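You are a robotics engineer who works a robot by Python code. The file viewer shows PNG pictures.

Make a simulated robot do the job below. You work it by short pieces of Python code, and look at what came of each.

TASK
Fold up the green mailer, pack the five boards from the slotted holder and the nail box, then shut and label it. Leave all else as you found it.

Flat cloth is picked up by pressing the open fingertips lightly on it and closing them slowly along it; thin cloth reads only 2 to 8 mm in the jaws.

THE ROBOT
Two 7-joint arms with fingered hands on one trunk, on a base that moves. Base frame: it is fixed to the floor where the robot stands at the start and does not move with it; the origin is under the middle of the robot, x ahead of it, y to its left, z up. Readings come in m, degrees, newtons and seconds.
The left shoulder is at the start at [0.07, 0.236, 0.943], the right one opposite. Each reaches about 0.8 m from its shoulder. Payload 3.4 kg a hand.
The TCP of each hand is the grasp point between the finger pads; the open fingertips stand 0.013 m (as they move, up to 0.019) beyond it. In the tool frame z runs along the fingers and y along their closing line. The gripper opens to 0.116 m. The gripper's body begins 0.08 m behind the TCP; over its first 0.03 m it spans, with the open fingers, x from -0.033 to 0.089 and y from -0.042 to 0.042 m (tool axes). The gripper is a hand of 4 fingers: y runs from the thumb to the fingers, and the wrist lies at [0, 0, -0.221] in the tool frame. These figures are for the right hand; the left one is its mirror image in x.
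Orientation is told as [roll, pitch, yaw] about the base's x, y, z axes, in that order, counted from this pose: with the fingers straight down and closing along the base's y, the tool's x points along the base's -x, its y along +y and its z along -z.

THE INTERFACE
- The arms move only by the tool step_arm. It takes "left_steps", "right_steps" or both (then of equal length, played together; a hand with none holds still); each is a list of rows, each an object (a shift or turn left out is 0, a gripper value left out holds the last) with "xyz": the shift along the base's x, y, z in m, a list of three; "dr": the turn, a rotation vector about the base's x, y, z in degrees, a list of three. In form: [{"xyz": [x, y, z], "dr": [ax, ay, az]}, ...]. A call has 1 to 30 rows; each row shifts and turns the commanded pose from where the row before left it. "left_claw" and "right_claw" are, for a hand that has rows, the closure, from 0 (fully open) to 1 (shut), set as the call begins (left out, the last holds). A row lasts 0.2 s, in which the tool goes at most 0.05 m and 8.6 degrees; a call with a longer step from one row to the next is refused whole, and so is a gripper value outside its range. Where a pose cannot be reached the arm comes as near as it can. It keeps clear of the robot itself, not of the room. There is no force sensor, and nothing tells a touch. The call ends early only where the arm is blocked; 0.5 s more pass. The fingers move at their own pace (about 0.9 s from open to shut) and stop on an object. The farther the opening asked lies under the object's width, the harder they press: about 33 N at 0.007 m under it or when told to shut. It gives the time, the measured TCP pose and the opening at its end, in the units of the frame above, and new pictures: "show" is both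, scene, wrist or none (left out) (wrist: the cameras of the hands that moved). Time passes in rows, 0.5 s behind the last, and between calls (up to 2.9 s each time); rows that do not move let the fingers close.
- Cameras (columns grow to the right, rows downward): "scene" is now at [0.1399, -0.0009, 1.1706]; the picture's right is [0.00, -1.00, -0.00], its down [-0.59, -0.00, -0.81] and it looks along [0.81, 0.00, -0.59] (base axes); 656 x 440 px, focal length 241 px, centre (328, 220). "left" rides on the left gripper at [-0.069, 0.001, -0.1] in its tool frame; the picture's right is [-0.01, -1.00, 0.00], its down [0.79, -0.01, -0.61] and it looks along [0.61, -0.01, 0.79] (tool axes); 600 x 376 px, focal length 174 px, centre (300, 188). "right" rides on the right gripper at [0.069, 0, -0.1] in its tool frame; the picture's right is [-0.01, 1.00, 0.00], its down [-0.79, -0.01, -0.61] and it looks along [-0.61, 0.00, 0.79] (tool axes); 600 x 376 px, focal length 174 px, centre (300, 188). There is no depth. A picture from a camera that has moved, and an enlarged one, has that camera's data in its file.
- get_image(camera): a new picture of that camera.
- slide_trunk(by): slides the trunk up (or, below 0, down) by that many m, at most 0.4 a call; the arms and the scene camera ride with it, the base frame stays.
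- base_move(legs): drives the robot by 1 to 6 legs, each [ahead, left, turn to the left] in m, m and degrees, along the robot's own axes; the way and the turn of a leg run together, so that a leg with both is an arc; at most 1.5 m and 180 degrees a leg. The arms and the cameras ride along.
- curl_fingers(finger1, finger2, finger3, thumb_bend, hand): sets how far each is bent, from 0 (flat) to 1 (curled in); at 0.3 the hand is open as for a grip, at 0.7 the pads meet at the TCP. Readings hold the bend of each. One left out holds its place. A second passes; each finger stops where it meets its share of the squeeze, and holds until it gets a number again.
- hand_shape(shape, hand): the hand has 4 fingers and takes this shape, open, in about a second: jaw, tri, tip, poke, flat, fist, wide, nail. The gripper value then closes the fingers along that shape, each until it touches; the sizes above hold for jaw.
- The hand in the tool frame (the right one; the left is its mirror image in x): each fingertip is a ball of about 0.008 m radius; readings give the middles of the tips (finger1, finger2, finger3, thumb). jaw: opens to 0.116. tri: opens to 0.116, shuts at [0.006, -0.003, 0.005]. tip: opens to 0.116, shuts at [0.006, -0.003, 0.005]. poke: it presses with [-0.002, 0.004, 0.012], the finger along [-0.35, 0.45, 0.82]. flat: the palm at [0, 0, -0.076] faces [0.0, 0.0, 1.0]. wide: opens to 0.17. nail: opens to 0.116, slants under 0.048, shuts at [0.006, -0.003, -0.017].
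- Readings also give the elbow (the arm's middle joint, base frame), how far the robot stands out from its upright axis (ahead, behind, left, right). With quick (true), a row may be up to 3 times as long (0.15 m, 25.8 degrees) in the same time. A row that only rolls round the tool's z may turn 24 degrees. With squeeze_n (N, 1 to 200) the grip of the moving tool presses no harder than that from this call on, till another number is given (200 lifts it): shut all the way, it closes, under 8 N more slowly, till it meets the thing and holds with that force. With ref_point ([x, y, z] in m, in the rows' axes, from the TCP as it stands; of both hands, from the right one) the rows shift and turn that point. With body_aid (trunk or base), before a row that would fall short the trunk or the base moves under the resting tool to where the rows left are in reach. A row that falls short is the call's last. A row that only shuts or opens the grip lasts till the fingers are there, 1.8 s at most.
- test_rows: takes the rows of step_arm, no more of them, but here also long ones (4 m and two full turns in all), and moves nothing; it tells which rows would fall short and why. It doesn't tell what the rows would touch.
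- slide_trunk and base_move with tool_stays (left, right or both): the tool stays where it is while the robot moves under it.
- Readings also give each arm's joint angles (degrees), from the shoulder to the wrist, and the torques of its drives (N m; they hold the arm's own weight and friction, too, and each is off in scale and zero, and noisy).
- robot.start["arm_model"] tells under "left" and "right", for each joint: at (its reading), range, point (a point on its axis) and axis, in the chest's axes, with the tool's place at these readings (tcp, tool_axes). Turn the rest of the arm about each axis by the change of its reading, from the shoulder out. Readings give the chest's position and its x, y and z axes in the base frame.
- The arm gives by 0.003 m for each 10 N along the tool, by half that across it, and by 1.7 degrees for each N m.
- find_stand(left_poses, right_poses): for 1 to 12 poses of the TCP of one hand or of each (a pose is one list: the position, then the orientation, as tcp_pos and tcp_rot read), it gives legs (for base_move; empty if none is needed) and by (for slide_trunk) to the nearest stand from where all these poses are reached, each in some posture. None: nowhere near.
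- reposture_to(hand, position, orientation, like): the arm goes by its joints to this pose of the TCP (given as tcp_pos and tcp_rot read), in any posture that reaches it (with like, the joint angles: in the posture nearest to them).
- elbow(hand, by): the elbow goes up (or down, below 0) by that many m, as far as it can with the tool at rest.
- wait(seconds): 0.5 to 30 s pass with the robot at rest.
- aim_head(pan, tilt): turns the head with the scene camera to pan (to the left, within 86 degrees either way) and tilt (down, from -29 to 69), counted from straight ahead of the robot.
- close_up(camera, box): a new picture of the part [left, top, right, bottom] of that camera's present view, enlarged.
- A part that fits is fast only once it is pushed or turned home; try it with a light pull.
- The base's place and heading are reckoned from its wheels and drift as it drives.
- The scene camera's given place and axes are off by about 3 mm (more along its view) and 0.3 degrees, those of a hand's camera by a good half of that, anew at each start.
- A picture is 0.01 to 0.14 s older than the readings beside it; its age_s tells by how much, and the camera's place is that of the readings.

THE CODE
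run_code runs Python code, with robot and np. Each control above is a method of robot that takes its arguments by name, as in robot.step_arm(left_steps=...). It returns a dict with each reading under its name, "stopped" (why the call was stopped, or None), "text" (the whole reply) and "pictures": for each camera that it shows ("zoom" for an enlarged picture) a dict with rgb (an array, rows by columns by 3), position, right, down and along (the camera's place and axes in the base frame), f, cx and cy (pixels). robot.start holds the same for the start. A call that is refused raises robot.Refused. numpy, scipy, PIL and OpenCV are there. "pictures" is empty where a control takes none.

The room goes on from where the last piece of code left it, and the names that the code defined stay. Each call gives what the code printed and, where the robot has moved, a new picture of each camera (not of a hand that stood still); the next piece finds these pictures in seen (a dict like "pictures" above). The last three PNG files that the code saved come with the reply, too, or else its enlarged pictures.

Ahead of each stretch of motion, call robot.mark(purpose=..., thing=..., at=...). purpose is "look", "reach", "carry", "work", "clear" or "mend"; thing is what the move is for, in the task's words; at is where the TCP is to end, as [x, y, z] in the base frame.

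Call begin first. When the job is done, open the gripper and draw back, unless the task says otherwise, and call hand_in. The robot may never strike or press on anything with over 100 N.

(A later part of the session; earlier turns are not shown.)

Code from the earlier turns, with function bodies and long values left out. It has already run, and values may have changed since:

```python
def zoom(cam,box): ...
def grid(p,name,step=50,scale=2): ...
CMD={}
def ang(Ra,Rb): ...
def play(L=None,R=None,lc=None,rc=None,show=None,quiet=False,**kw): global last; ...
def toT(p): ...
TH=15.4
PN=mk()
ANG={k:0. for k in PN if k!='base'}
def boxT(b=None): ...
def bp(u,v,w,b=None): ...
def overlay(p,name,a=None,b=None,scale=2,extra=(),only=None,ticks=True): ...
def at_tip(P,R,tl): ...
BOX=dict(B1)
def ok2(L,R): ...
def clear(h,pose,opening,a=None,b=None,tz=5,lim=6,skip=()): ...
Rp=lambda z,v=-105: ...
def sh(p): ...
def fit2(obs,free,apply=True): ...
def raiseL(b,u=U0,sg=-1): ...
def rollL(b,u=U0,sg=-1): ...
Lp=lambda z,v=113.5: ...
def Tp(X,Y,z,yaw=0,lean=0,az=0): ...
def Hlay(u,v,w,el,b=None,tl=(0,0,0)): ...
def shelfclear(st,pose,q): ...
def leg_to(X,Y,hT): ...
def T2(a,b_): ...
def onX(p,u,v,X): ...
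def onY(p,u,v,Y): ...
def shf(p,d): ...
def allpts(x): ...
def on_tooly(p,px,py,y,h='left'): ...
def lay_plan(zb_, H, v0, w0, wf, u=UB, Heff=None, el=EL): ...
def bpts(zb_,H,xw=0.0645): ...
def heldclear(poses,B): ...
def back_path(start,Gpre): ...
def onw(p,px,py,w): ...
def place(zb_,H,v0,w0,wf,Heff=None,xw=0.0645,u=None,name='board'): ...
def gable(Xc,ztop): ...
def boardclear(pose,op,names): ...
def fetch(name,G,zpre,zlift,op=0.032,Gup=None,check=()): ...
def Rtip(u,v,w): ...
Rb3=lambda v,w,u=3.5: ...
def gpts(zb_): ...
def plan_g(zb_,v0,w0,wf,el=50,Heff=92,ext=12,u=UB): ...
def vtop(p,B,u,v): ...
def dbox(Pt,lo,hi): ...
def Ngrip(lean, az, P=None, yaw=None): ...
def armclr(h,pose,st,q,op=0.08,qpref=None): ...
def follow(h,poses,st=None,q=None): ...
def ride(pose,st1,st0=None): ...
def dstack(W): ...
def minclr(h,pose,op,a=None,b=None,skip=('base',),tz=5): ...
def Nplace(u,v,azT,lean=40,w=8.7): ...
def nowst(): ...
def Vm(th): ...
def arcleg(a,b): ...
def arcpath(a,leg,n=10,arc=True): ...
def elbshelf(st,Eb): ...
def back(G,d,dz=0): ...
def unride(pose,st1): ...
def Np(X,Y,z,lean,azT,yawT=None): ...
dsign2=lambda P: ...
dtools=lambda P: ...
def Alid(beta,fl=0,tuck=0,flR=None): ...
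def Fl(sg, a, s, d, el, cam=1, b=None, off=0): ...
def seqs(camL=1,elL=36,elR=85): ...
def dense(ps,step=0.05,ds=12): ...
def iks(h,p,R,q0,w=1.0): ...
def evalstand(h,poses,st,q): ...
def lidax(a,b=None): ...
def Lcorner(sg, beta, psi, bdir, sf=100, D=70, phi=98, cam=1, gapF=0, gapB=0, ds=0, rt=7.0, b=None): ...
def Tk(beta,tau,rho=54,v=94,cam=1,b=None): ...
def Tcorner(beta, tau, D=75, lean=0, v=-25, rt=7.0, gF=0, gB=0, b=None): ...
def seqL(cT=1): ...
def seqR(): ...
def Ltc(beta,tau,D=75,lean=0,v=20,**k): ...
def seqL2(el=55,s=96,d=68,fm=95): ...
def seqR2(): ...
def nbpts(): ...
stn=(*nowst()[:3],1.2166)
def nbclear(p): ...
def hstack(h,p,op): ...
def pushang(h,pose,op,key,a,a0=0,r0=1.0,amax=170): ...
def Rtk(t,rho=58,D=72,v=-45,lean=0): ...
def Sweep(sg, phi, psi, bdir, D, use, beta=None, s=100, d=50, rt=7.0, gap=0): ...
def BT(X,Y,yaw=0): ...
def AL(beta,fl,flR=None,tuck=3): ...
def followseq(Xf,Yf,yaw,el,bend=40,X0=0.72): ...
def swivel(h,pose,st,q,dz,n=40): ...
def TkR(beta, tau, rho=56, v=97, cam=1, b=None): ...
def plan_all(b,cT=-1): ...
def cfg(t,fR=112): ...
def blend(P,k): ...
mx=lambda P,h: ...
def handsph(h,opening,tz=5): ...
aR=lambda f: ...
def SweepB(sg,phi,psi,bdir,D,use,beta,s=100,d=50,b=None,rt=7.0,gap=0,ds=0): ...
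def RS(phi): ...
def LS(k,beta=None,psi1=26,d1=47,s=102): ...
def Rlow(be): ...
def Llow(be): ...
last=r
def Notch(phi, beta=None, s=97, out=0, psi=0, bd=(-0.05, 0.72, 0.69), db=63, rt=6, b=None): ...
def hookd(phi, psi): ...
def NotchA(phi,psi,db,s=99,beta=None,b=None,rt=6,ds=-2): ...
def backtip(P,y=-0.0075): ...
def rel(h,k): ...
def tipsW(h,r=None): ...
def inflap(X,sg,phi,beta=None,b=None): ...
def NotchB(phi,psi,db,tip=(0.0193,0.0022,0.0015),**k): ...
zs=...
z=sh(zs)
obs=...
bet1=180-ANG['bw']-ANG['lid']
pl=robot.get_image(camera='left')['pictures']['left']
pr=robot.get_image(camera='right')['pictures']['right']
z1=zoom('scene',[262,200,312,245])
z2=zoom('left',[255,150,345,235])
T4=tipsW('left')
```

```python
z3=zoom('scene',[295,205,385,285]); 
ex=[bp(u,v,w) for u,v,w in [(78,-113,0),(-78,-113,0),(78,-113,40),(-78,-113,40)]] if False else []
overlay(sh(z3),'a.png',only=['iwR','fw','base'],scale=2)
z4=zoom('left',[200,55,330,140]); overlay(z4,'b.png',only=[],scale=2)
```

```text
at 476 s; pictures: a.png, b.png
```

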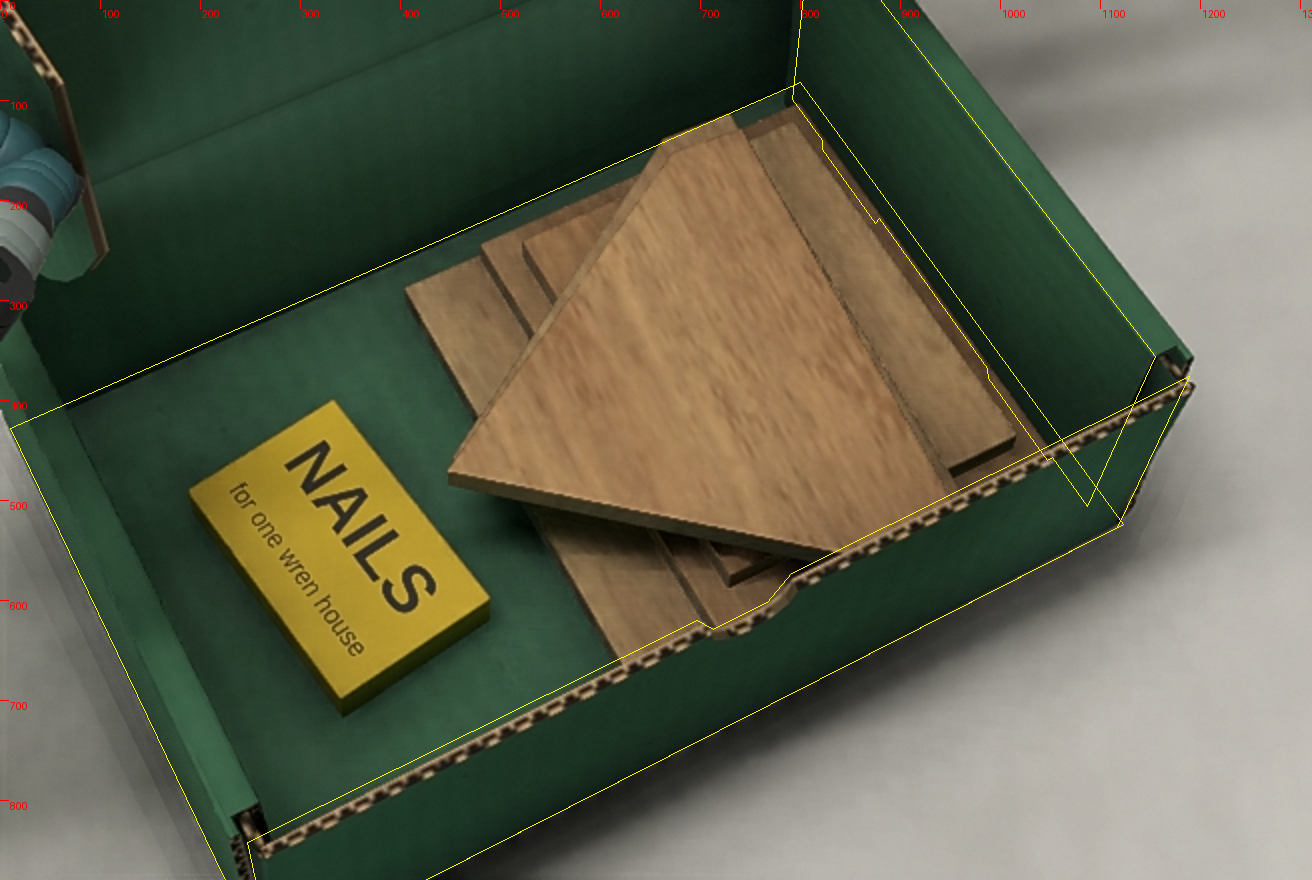

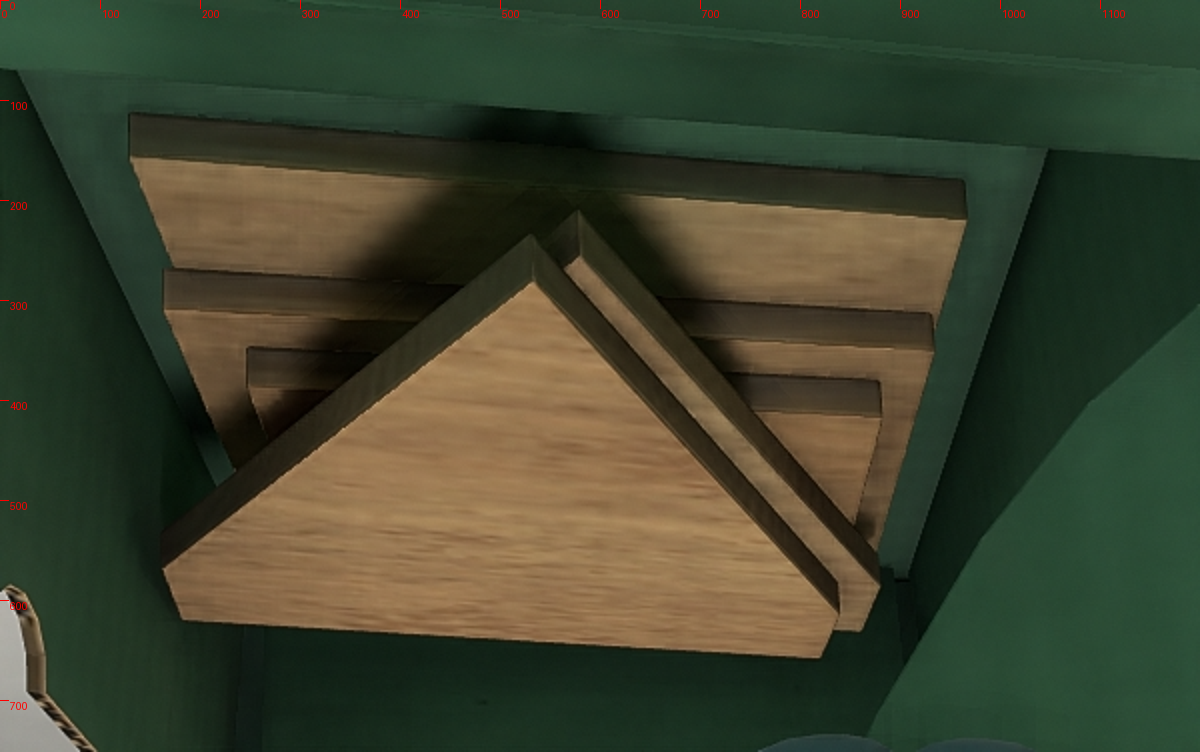

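```python
bet0=bet1
def lidc(X,beta,b=None):
    R,h0=lidax(Alid(beta),b); return R.T@(X-h0)*1000   # s, v, inner normal
def lidw(c,beta,b=None):
    R,h0=lidax(Alid(beta),b); return h0+R@np.array(c,float)/1000
def cmdtips(h):
    P=CMD[h]; return np.array([P[0]+P[1]@np.array(t) for t in last[h+'_fingertips']])
TR=cmdtips('right'); TL=cmdtips('left')
print('right',[np.round(lidc(X,bet0),1) for X in TR]); print('left',[np.round(lidc(X,bet0),1) for X in TL])
print(boxT()[0].T@CMD['right'][1]); print(boxT()[0].T@CMD['left'][1])
tF=np.array(last['right_fingertips'][1]); tB=np.array(last['right_fingertips'][2]); Dn=np.linalg.norm(tF-tB); print(Dn)
def Rtwo(F,B,bd,b=None):
    # right hand from leading front tip F and back tip B (world), bd = direction toward wrist (box axes)
    y=(F-B)/np.linalg.norm(F-B); bdw=boxT(b)[0]@np.array(bd,float); z=-(bdw-y*(bdw@y)); z/=np.linalg.norm(z)
    return at_tip((F+B)/2,np.c_[np.cross(y,z),y,z],(tF+tB)/2)
bd0=-(boxT()[0].T@CMD['right'][1])[:,2]; print(bd0)
P0=Rtwo(TR[1],TR[2],bd0); print(P0[0]-CMD['right'][0],ang(P0[1],CMD['right'][1]))
F0=lidc(TR[1],bet0); B0=lidc(TR[2],bet0); L0=lidc(TL[2],bet0); tL=np.array(last['left_fingertips'][2])
KB=[bet0,70,50,35]
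def Rl(be):
    f=lambda v: np.interp(-be,[-k for k in KB],v)
    sF=f([F0[0],88,100,116]); nF=f([F0[2],56,50,42]); ph=np.radians(f([99,101,101,100])); off=f([inflap(TR[1],-1,99)[2],7.5,7.5,7.5])
    d=(nF+off*np.cos(ph))/np.sin(ph); vF=-(110+d*np.cos(ph)+off*np.sin(ph))
    sB=sF+f([B0[0]-F0[0],26,16,4]); nB=f([B0[2],-7,-8,-8]); vB=vF+np.sqrt((Dn*1000)**2-(sB-sF)**2-(nF-nB)**2)
    k=f([0,0.3,0.7,1]); bd=bd0*(1-k)+np.array([0.1,-0.62,0.77])*k
    Rl.info=np.round([sF,vF,nF,sB,vB,nB],1)
    return Rtwo(lidw((sF,vF,nF),be),lidw((sB,vB,nB),be),bd)
RL0=CMD['left'][1].copy(); iL=inflap(TL[2],1,99.2); print(iL)
def Ll(be,phi=99.2):
    f=lambda v: np.interp(-be,[-bet0,-70,-47],v); s=f([iL[0],90,104]); d=f([iL[1],66,60]); n=iL[2]; ph=np.radians(phi)
    return at_tip(lidw((s,110+d*np.cos(ph)+n*np.sin(ph),d*np.sin(ph)-n*np.cos(ph)),be),RL0,tL)
bes=[bet0,85,77,70,60,50,47,41,35]
fo=follow('right',[Rl(b_) for b_ in bes]); q=np.array(last['left_joint angles'])
for b_,f_ in zip(bes,fo):
    P=Rl(b_); a=Alid(b_,99,0,100); print(round(b_),Rl.info,np.round(P[0],3),f_[0],np.round(f_[1],2),round(f_[2],3),'|',clear('right',P,0.062,a))
for b_ in bes[:7]:
    P=Ll(b_); q,e,c,d,E,Wr=armclr('left',P,stn,q,0.0); print(round(b_),np.round(P[0],3),np.round(q),c,round(d,3),'|',clear('left',P,0.0,Alid(b_,99,0,100)))
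```

```text
right [array([  74.8, -133.3,   38.7]), array([  94.7, -107.4,   57.6]), array([122.9, -77. ,  -8. ]), array([ 103.8, -102.6,  -28.2])]
left [array([ 66.9, 133.4,  75.3]), array([ 95.1, 106.8,  78.7]), array([ 97.6, 110.6,  71.8]), array([ 68.7, 135.2,  65.9])]
[[ 0.4903 -0.8712 -0.0235]
 [-0.6665 -0.3923  0.634 ]
 [-0.5615 -0.2952 -0.773 ]]
[[ 0.0677 -0.9831  0.1701]
 [-0.6911 -0.1692 -0.7027]
 [ 0.7196 -0.07   -0.6909]]
0.0776003221642797
[ 0.0235 -0.634   0.773 ]
[0. 0. 0.] 0.1650991295067849
[97.6 70.8 12.1]
94 [  94.7 -107.3   57.6  122.9  -77.    -8. ] [ 1.    -0.278  0.989] [ 76.  35. -75.  57. -63.  89. -27.] [ 0.64 -0.74  1.17] 0.035 | lid:f3tip-3,f3mid-2 tuck:f3mid+2,f3prox+0 flR:f2tip-4,f2mid+2
85 [  92.1 -107.1   57.   119.5  -73.9   -7.6] [ 0.985 -0.284  0.983] [ 72.  42. -73.  67. -62.  84. -33.] [ 0.61 -0.76  1.16] 0.035 | lid:f3tip-3,f3mid-2,f3prox+6 tuck:f3mid+4,f3prox+3 flR:f2tip-4,f2mid+2
77 [  89.9 -106.9   56.5  116.5  -71.6   -7.3] [ 0.974 -0.288  0.975] [ 68.  46. -71.  72. -60.  81. -40.] [ 0.6  -0.78  1.15] 0.035 | lid:f3tip-4,f3mid-2,f3prox+5 tuck:f3prox+5 flR:f2tip-4,f2mid+1
70 [  88.  -106.8   56.   114.   -69.6   -7. ] [ 0.965 -0.291  0.967] [ 65.  48. -70.  74. -59.  79. -47.] [ 0.59 -0.78  1.14] 0.035 | lid:f3tip-4,f3mid-2,f3prox+5 flR:f2tip-4,f2mid+1
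60 [  94.  -107.3   53.   115.   -63.5   -7.5] [ 0.952 -0.293  0.961] [ 65.  48. -70.  75. -60.  81. -55.] [ 0.59 -0.78  1.14] 0.035 | lid:f3tip-4,f3mid+0 flR:f2tip-4,f2mid+1
50 [ 100.  -107.9   50.   116.   -58.9   -8. ] [ 0.939 -0.296  0.952] [ 64.  48. -70.  77. -61.  82. -61.] [ 0.59 -0.78  1.14] 0.035 | lid:f3tip-3,f3mid+1 flR:f1tip+4,f2tip-4,f2mid+1
47 [ 103.2 -108.4   48.4  116.8  -56.9   -8. ] [ 0.935 -0.297  0.95 ] [ 64.  48. -71.  77. -62.  83. -62.] [ 0.59 -0.78  1.14] 0.035 | lid:f3tip-3,f3mid+2 flR:f1tip+3,f2tip-4,f2mid+1
41 [ 109.6 -109.3   45.2  118.4  -53.5   -8. ] [ 0.927 -0.299  0.944] [ 65.  48. -72.  79. -65.  84. -62.] [ 0.59 -0.78  1.14] 0.035 | lid:f3tip-3,f3mid+2 flR:f1tip+2,f2tip-4,f2mid+1
35 [ 116.  -110.2   42.   120.   -51.    -8. ] [ 0.92  -0.302  0.938] [ 65.  48. -73.  81. -67.  84. -62.] [ 0.59 -0.78  1.14] 0.035 | lid:f3tip-3,f3mid+3 flR:f1tip+2,f2tip-3,f2mid+1
94 [ 0.834 -0.106  0.975] [  85.   60. -104.  131. -122.   34.  110.] [0.111 0.463] 0.293 | flL:f2tip-2,f2mid+4,f3tip-3,f3mid+1
85 [ 0.822 -0.113  0.961] [  82.   60. -104.  133. -129.   34.  114.] [0.119 0.46 ] 0.286 | flL:f2tip-2,f2mid+3,f3tip-3,f3mid+1
77 [ 0.814 -0.118  0.947] [  79.   59. -104.  133. -134.   34.  117.] [0.123 0.458] 0.284 | flL:f2tip-3,f2mid+2,f3tip-3,f3mid+1
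70 [ 0.808 -0.121  0.934] [  76.   59. -105.  133. -139.   34.  119.] [0.126 0.456] 0.285 | flL:f2tip-3,f2mid+1,f3tip-2,f3mid+1
60 [ 0.799 -0.126  0.924] [  73.   59. -105.  134. -144.   35.  122.] [0.131 0.455] 0.282 | flL:f2tip-3,f2mid+1,f3tip-2,f3mid+2
50 [ 0.791 -0.13   0.911] [  70.   58. -105.  134. -148.   35.  124.] [0.136 0.454] 0.282 | owL:f1tip+3,thtip+6 roL:f1tip+5 flL:f2tip-3,f2mid+1,f3tip-2,f3mid+2
47 [ 0.789 -0.131  0.907] [  69.   58. -105.  134. -150.   35.  125.] [0.137 0.454] 0.282 | owL:f1tip+2,f1mid+6,thtip+5 roL:f1tip+5 flL:f2tip-3,f2mid+1,f3tip-2,f3mid+2
at 476 s; pictures: none, as the robot has not moved
```

```python
def Ll(be,phi=99.2):
    f=lambda v: np.interp(-be,[-bet0,-72,-47],v); s=f([iL[0],90,109]); d=f([iL[1],66,60]); n=iL[2]; ph=np.radians(phi)
    return at_tip(lidw((s,110+d*np.cos(ph)+n*np.sin(ph),d*np.sin(ph)-n*np.cos(ph)),be),RL0,tL)
bs=np.linspace(bet0,75,9)[1:]
L=[Ll(b_) for b_ in bs]; R=[Rl(b_) for b_ in bs]
print(mx(L,'left'),mx(R,'right'))
def look(be,tau=0,fl=99,flR=100,wr=('left',)):
    global zs,z
    a=Alid(be,fl,tau,flR); zs=zoom('scene',[205,115,435,320]); z=sh(zs); overlay(z,'a.png',a=a,only=['lid','flL','flR','tuck','fw','base'],scale=2)
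    for h,n in zip(wr,('b.png','c.png')):
        p=robot.get_image(camera=h)['pictures'][h]; globals()['p'+h[0]]=p; overlay(p,n,a=a,only=['flL' if h=='left' else 'flR','lid','tuck','fw'],scale=2)
if ok2(L,R):
    robot.mark(purpose='work',thing='mailer lid',at=list(map(float,R[-1][0])))
    play(L=L,R=R); look(75,wr=('left','right'))
```

```text
0.0 2.374840619274251
t 478.4 stopped None
left [ 0.8122 -0.1194  0.9448] [-5.9, 45.9, 126.1] err mm [-0.4 -0.9  1.9] deg 0.3 open 0.0001 elb [0.5424, 0.2453, 1.1773] q [77.9, 60.3, -103.4, 133.6, -134.4, 34.7, 116.2]
right [ 0.9699 -0.2903  0.9729] [-38.0, -28.1, 174.0] err mm [-1.4 -1.6 -0. ] deg 0.3 open 0.0627 elb [0.7791, -0.6001, 1.1452] q [67.5, 46.5, -70.5, 74.0, -60.1, 79.5, -41.2]
chest [0.4306, -0.253, 1.2142]
at 479 s; pictures: scene, right, left, a.png, b.png, c.png
```

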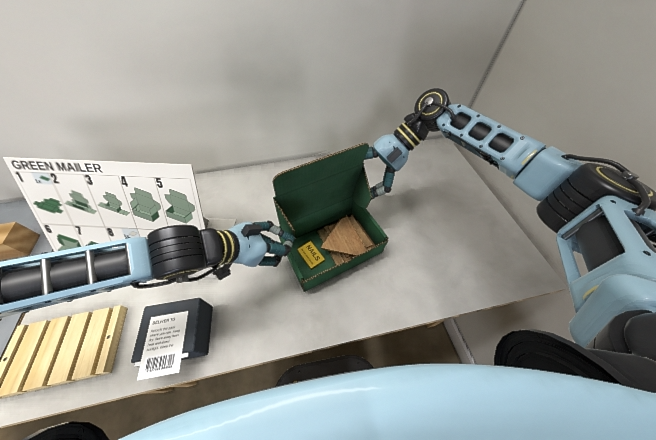

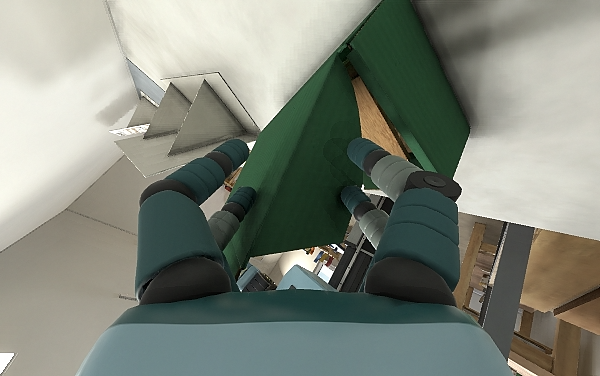

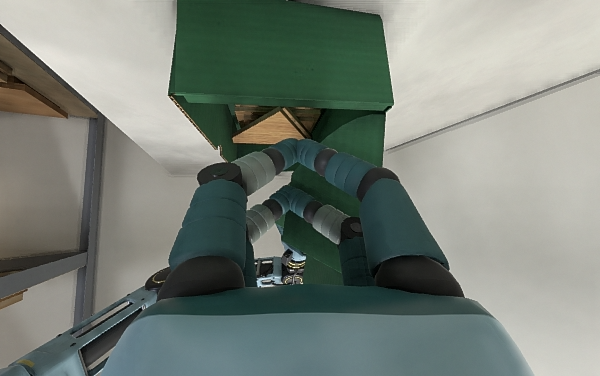

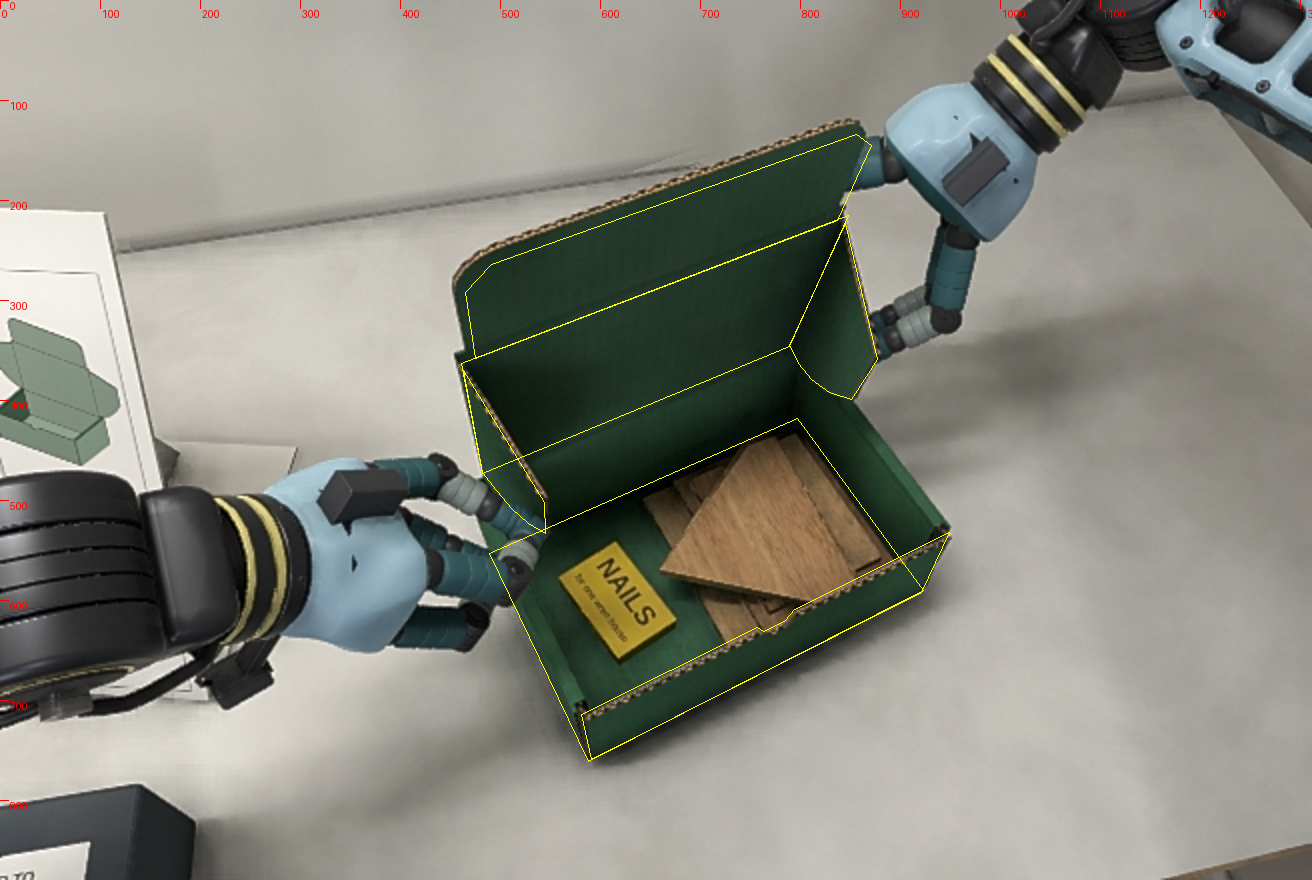

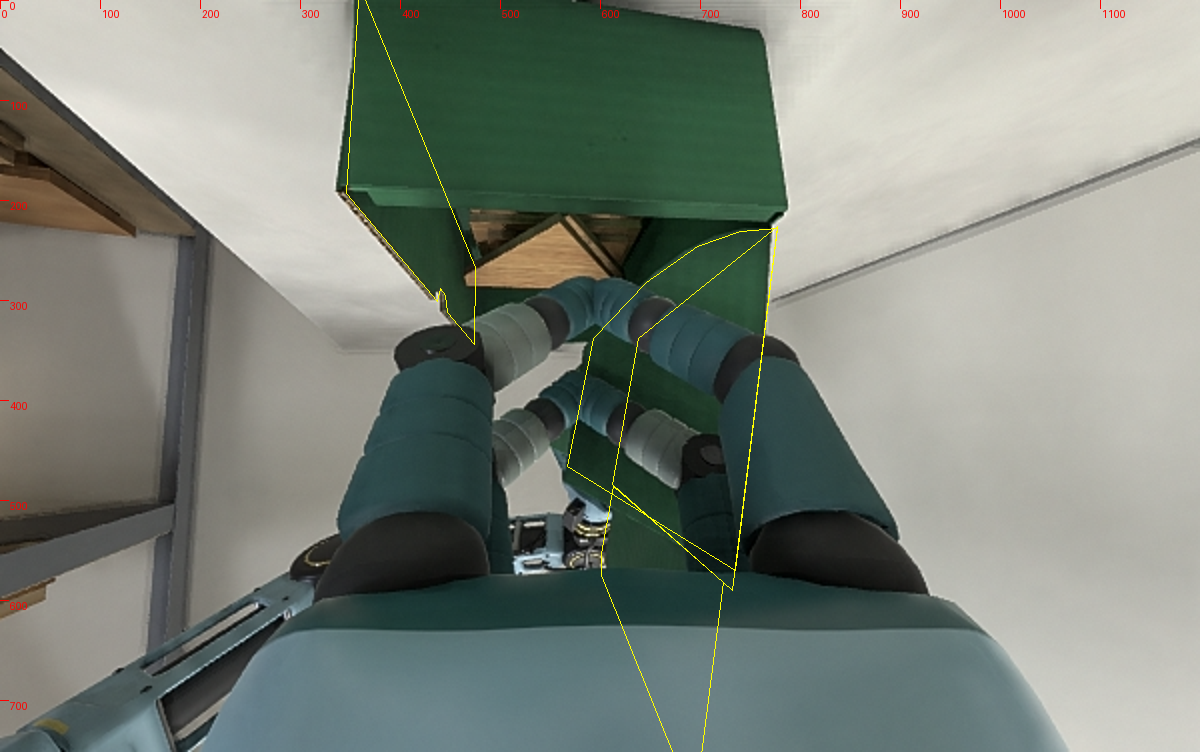

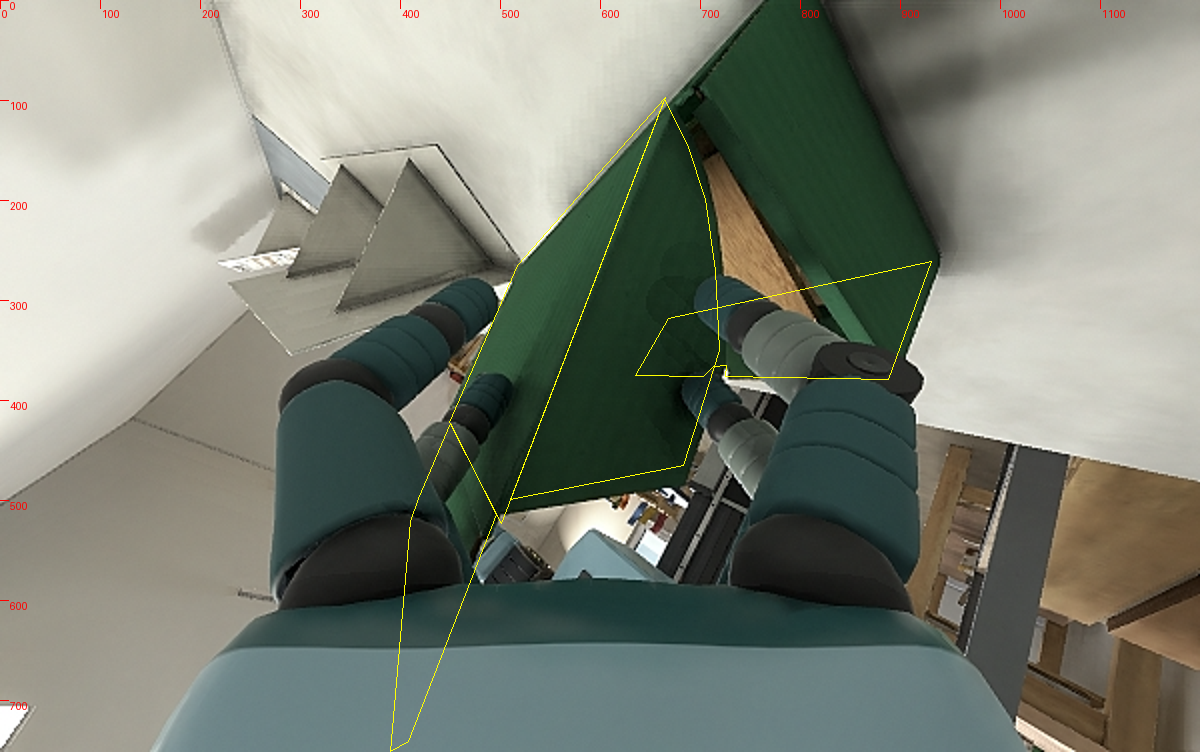

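```python
def Ll(be,phi=99.2):
    f=lambda v: np.interp(-be,[-bet0,-75,-47],v); s=f([iL[0],91,108]); d=f([iL[1],66.7,65.5]); n=iL[2]; ph=np.radians(phi)
    return at_tip(lidw((s,110+d*np.cos(ph)+n*np.sin(ph),d*np.sin(ph)-n*np.cos(ph)),be),RL0,tL)
bs=np.linspace(75,55,8)[1:]
L=[Ll(b_) for b_ in bs]; R=[Rl(b_) for b_ in bs]
if ok2(L,R):
    play(L=L,R=R); look(56,wr=('left','right'))
```

```text
t 480.8 stopped None
left [ 0.7906 -0.1318  0.9205] [-5.8, 45.7, 126.3] err mm [-0.4 -0.6  1.9] deg 0.3 open 0.0001 elb [0.5437, 0.2441, 1.1605] q [73.0, 59.6, -105.0, 135.8, -146.1, 35.7, 123.6]
right [ 0.9442 -0.2968  0.957 ] [-42.9, -20.9, -170.2] err mm [-1.4 -2.2  0.2] deg 0.4 open 0.0617 elb [0.7742, -0.6061, 1.1329] q [64.2, 47.7, -69.3, 76.8, -60.2, 81.7, -57.0]
chest [0.4307, -0.253, 1.2126]
at 481 s; pictures: scene, right, left, a.png, b.png, c.png
```

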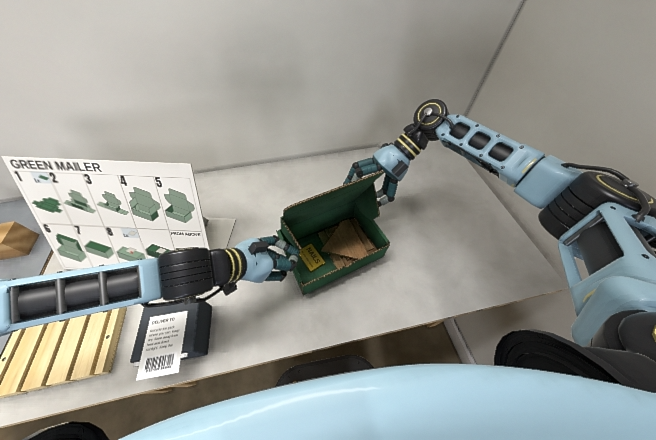

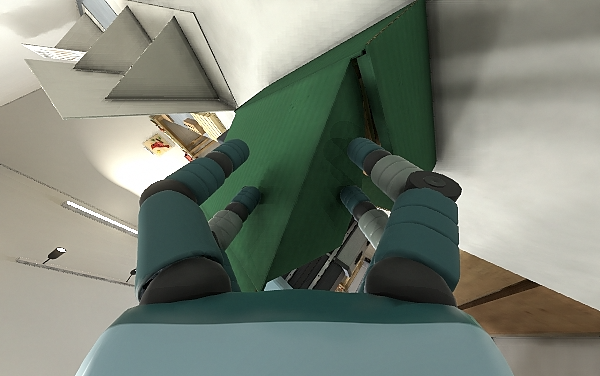

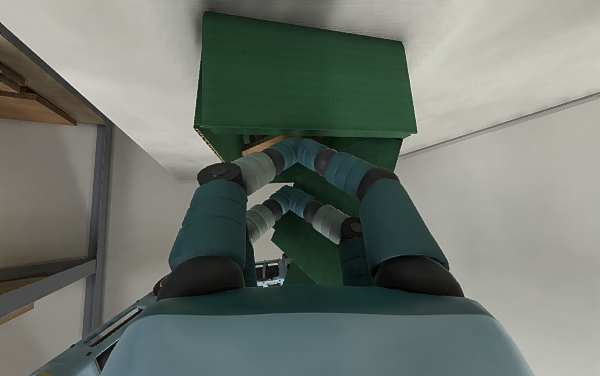

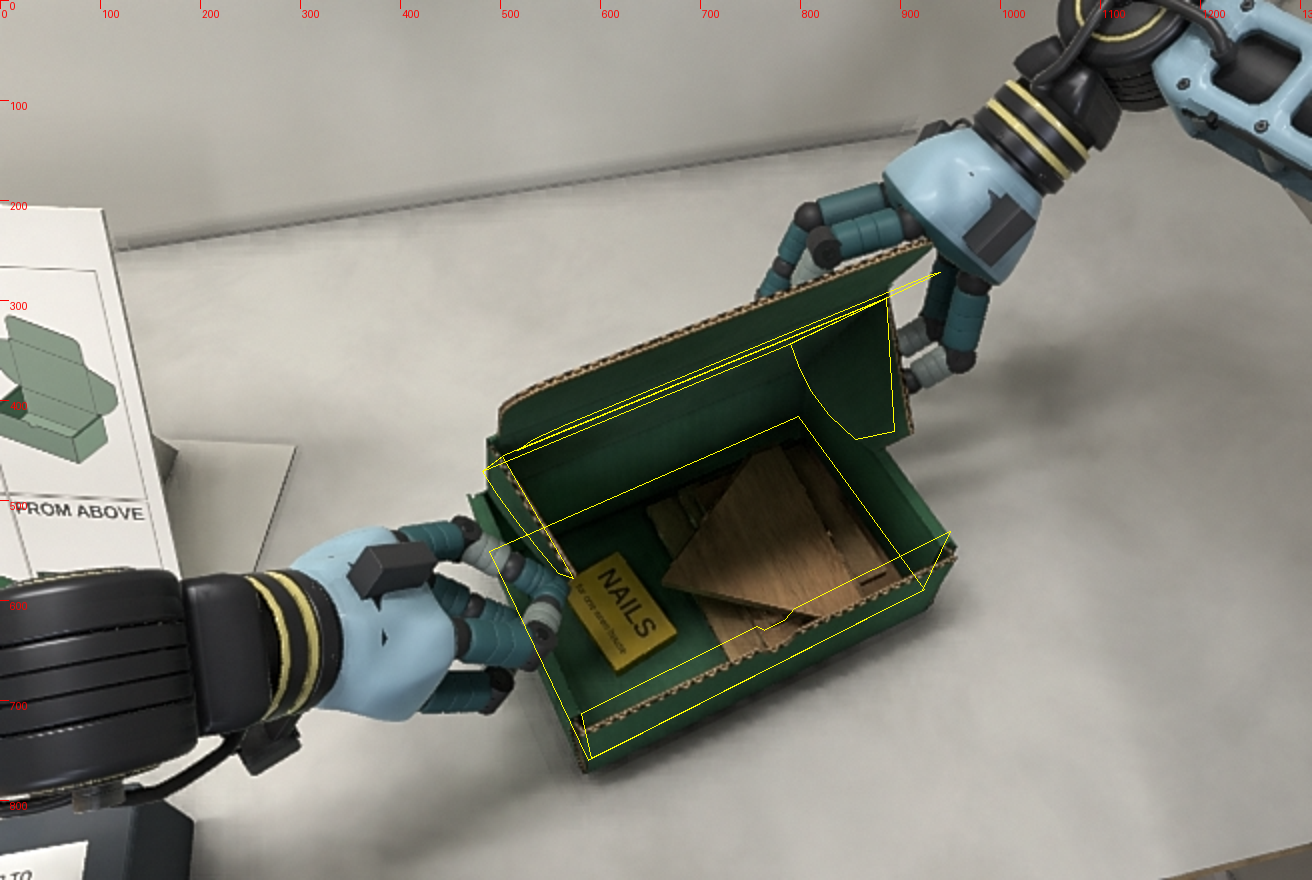

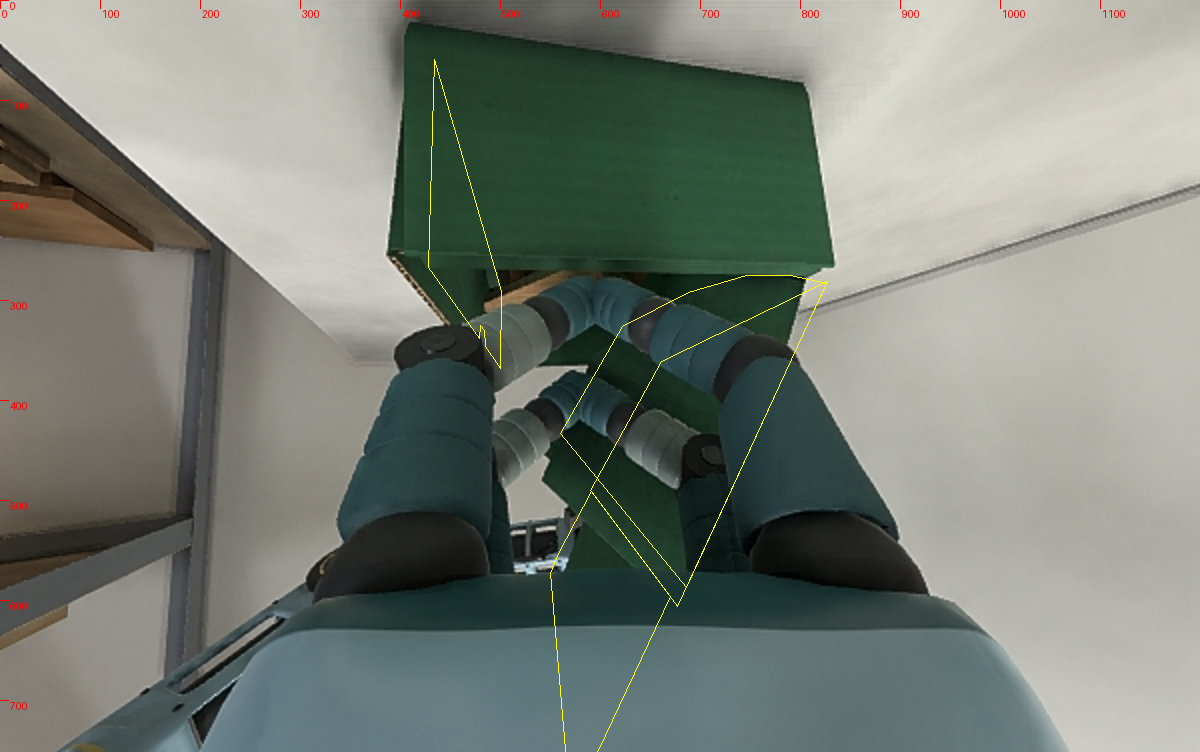

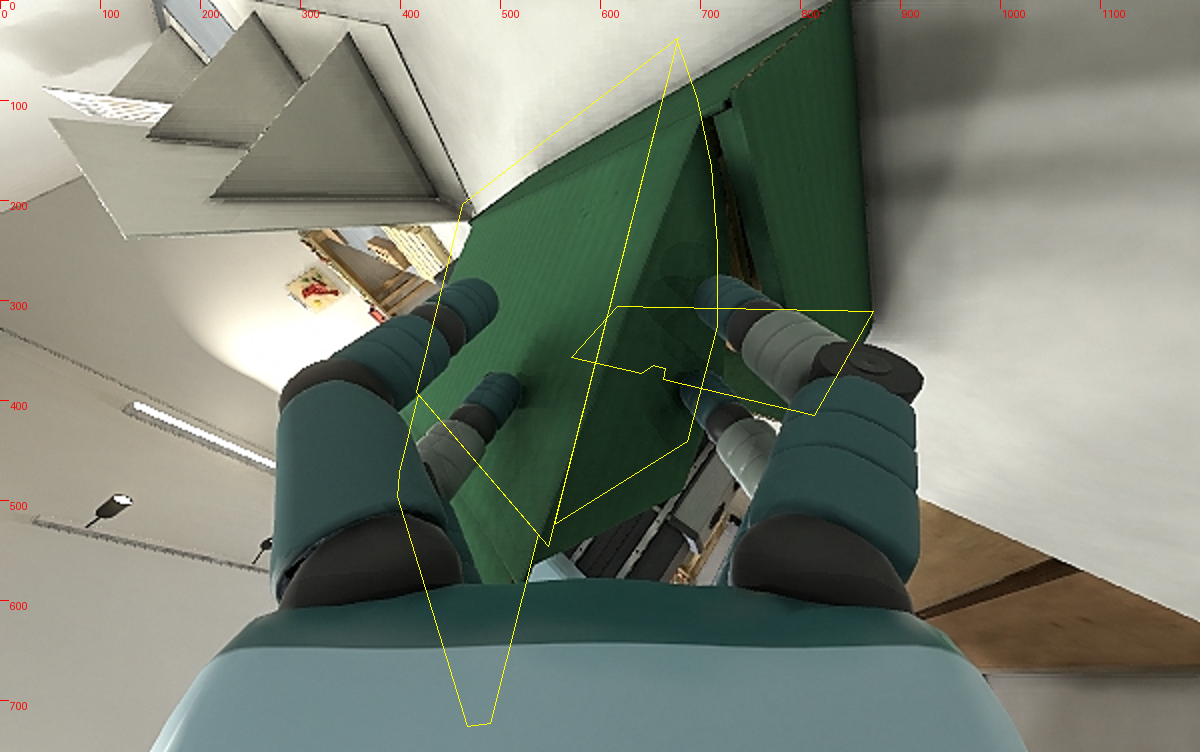

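```python
overlay(z,'a.png',only=[],scale=2)
z2=zoom('left',[300,95,440,185]); overlay(z2,'b.png',only=[],scale=2)
z3=zoom('right',[290,20,450,170]); overlay(z3,'c.png',only=[],scale=2)
print(last['left_fingertips'],last['right_fingertips'])
```

```text
[[-0.0193, 0.0079, 0.0042], [0.0194, 0.0116, 0.003], [0.0197, 0.0064, -0.0012], [-0.0187, -0.0012, 0.0029]] [[0.0189, 0.04, 0.0047], [-0.0197, 0.0389, 0.0036], [-0.0187, -0.0361, 0.0052], [0.0189, -0.0391, 0.0041]]
at 481 s; pictures: a.png, b.png, c.png
```

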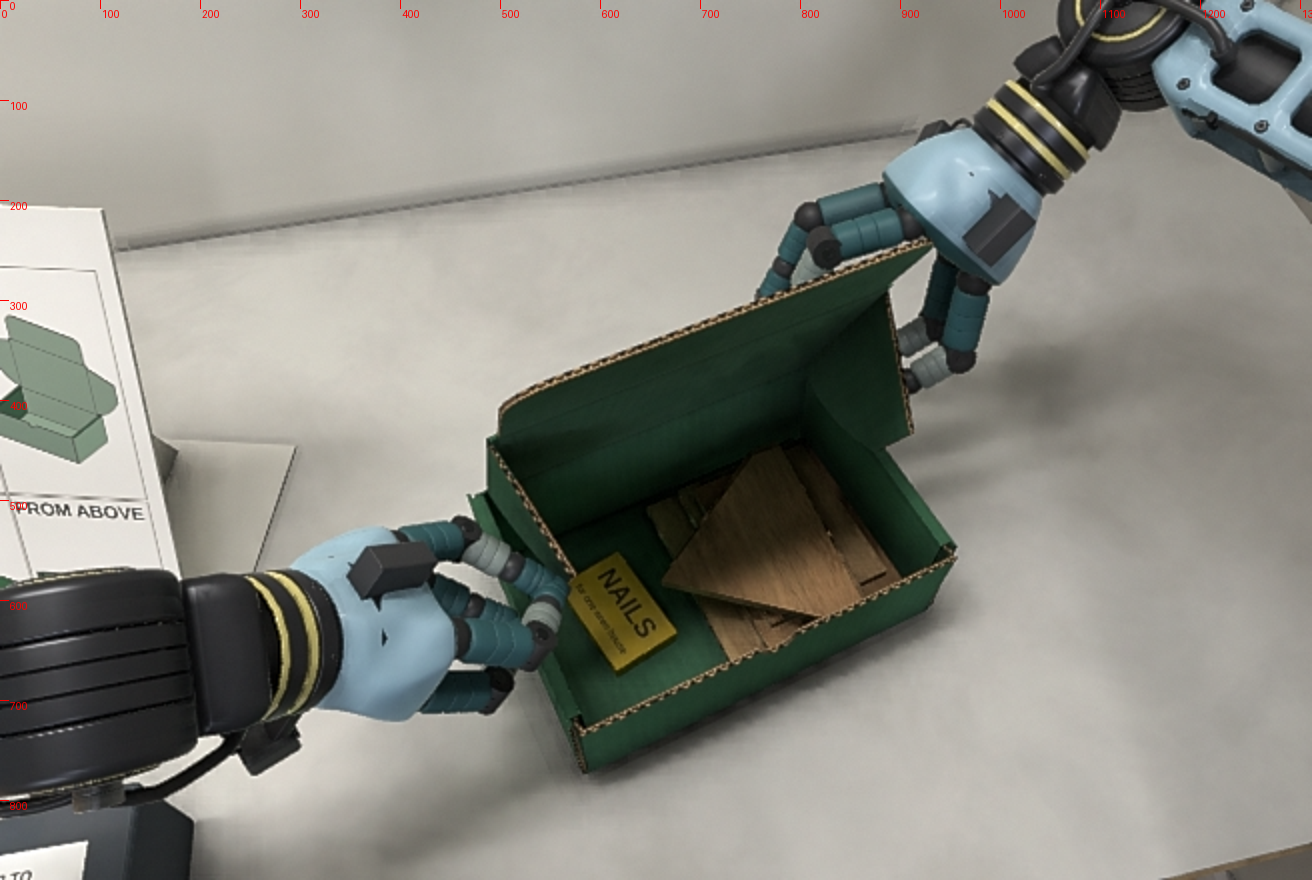

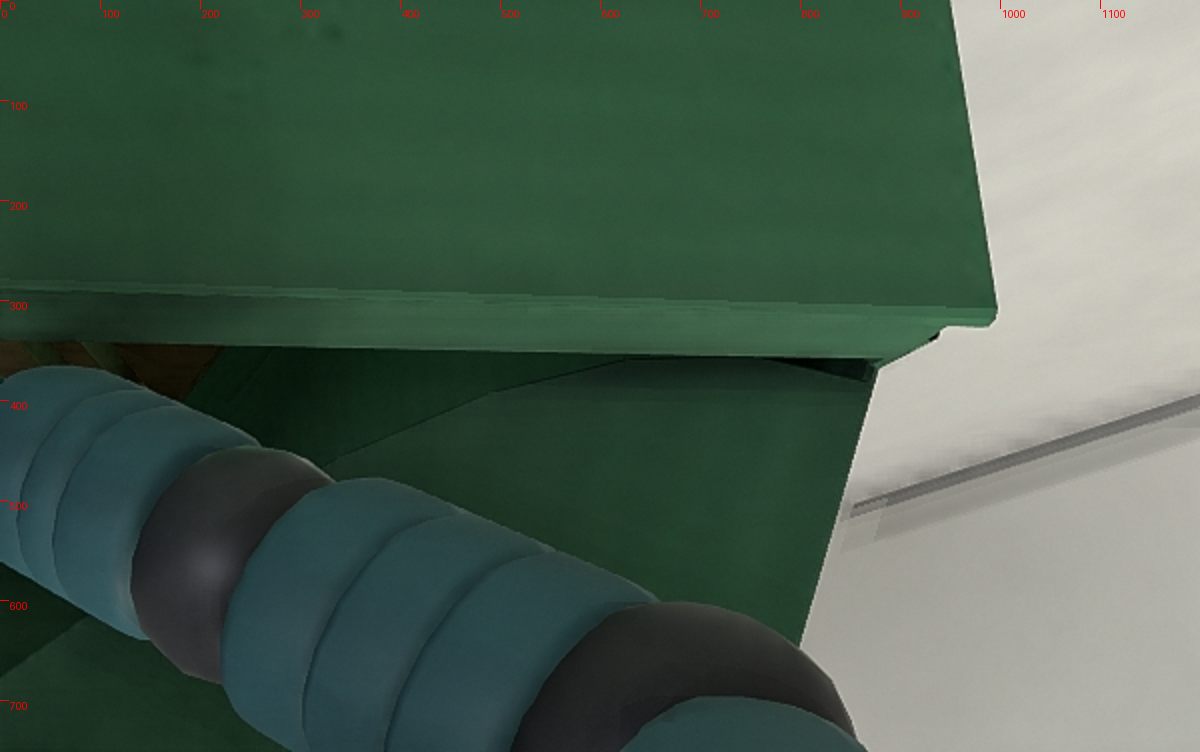

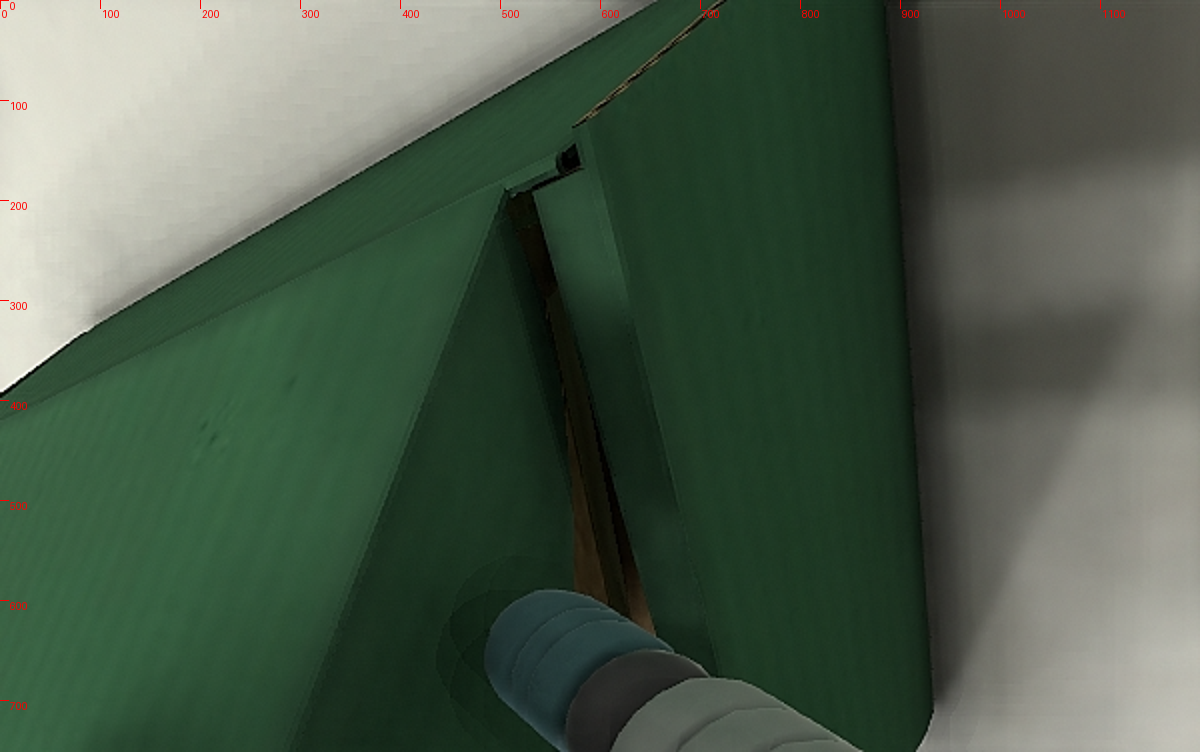

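```python
ANG['lid']=180-ANG['bw']-64
obs=[(z,'fw',-161.5,119.5,582,733),(z,'fw',-161.5,-119.5,955,554),(z,'fw',-80,119.5,586,771,-3),(z,'lid',315,110,490,440),(z,'lid',315,-110,888,287),(z,'lid',162,-110,806,375),
(z,'tuck',392,90,518,393),(z,'tuck',392,-90,922,241),(z,'flL',282,181,571,573),(z,'flR',282,-181,911,432),(z,'flR',229,-181,876,451),
(pl,'fw',-161.5,119.5,388,253),(pl,'flL',229,181,588,364),(pl,'flL',282,181,545,455),(pr,'lid',162,-110,699,113,-3),(pr,'lid',162,110,469,218,-3),(pr,'flR',282,-181,684,483,-3)]
fit2(obs,['x','y','yaw','lid','flL','flR','tuck'])
bet1=180-ANG['bw']-ANG['lid']; print(bet1,toT([BOX['x'],BOX['y'],0]),BOX['yaw']-TH)
overlay(z,'a.png',only=['lid','flL','flR','tuck','fw','base'],scale=2)
for X in tipsW('left'): print(inflap(X,1,ANG['flL'],bet1))
for X in tipsW('right'): print(inflap(X,-1,ANG['flR'],bet1),inflap(X,-1,0,bet1))
overlay(pl,'b.png',only=['flL','lid','tuck','fw','owL'],scale=2)
overlay(pr,'c.png',only=['flR','lid','tuck','fw','owR'],scale=2)
```

```text
{'x': 0.8612, 'y': -0.2301, 'yaw': 28.8, 'lid': 31.2, 'flL': 102.1, 'flR': 95.8, 'tuck': -1.4} res [3.3 6.  9.2 0.7 3.3 6.8 8.9 1.8 0.7 0.3 1.1 2.3 8.2 7.4 2.2 0.9 0.6]
62.9481648886095 [ 0.7692 -0.4505  0.    ] 13.409536134056447
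[65.3 83.1 37.2]
[90.6 76.4  8.5]
[91.8 70.4 11. ]
[63.1 74.2 37.7]
[53.7 24.2 17.9] [ 53.7  15.3 -25.9]
[82.5 48.2  8.6] [ 82.5   3.7 -48.8]
[107.3   0.2 -43.3] [107.3 -43.1   4.2]
[ 82.  -26.7 -35.6] [ 82.  -32.7  30.2]
at 481 s; pictures: a.png, b.png, c.png
```

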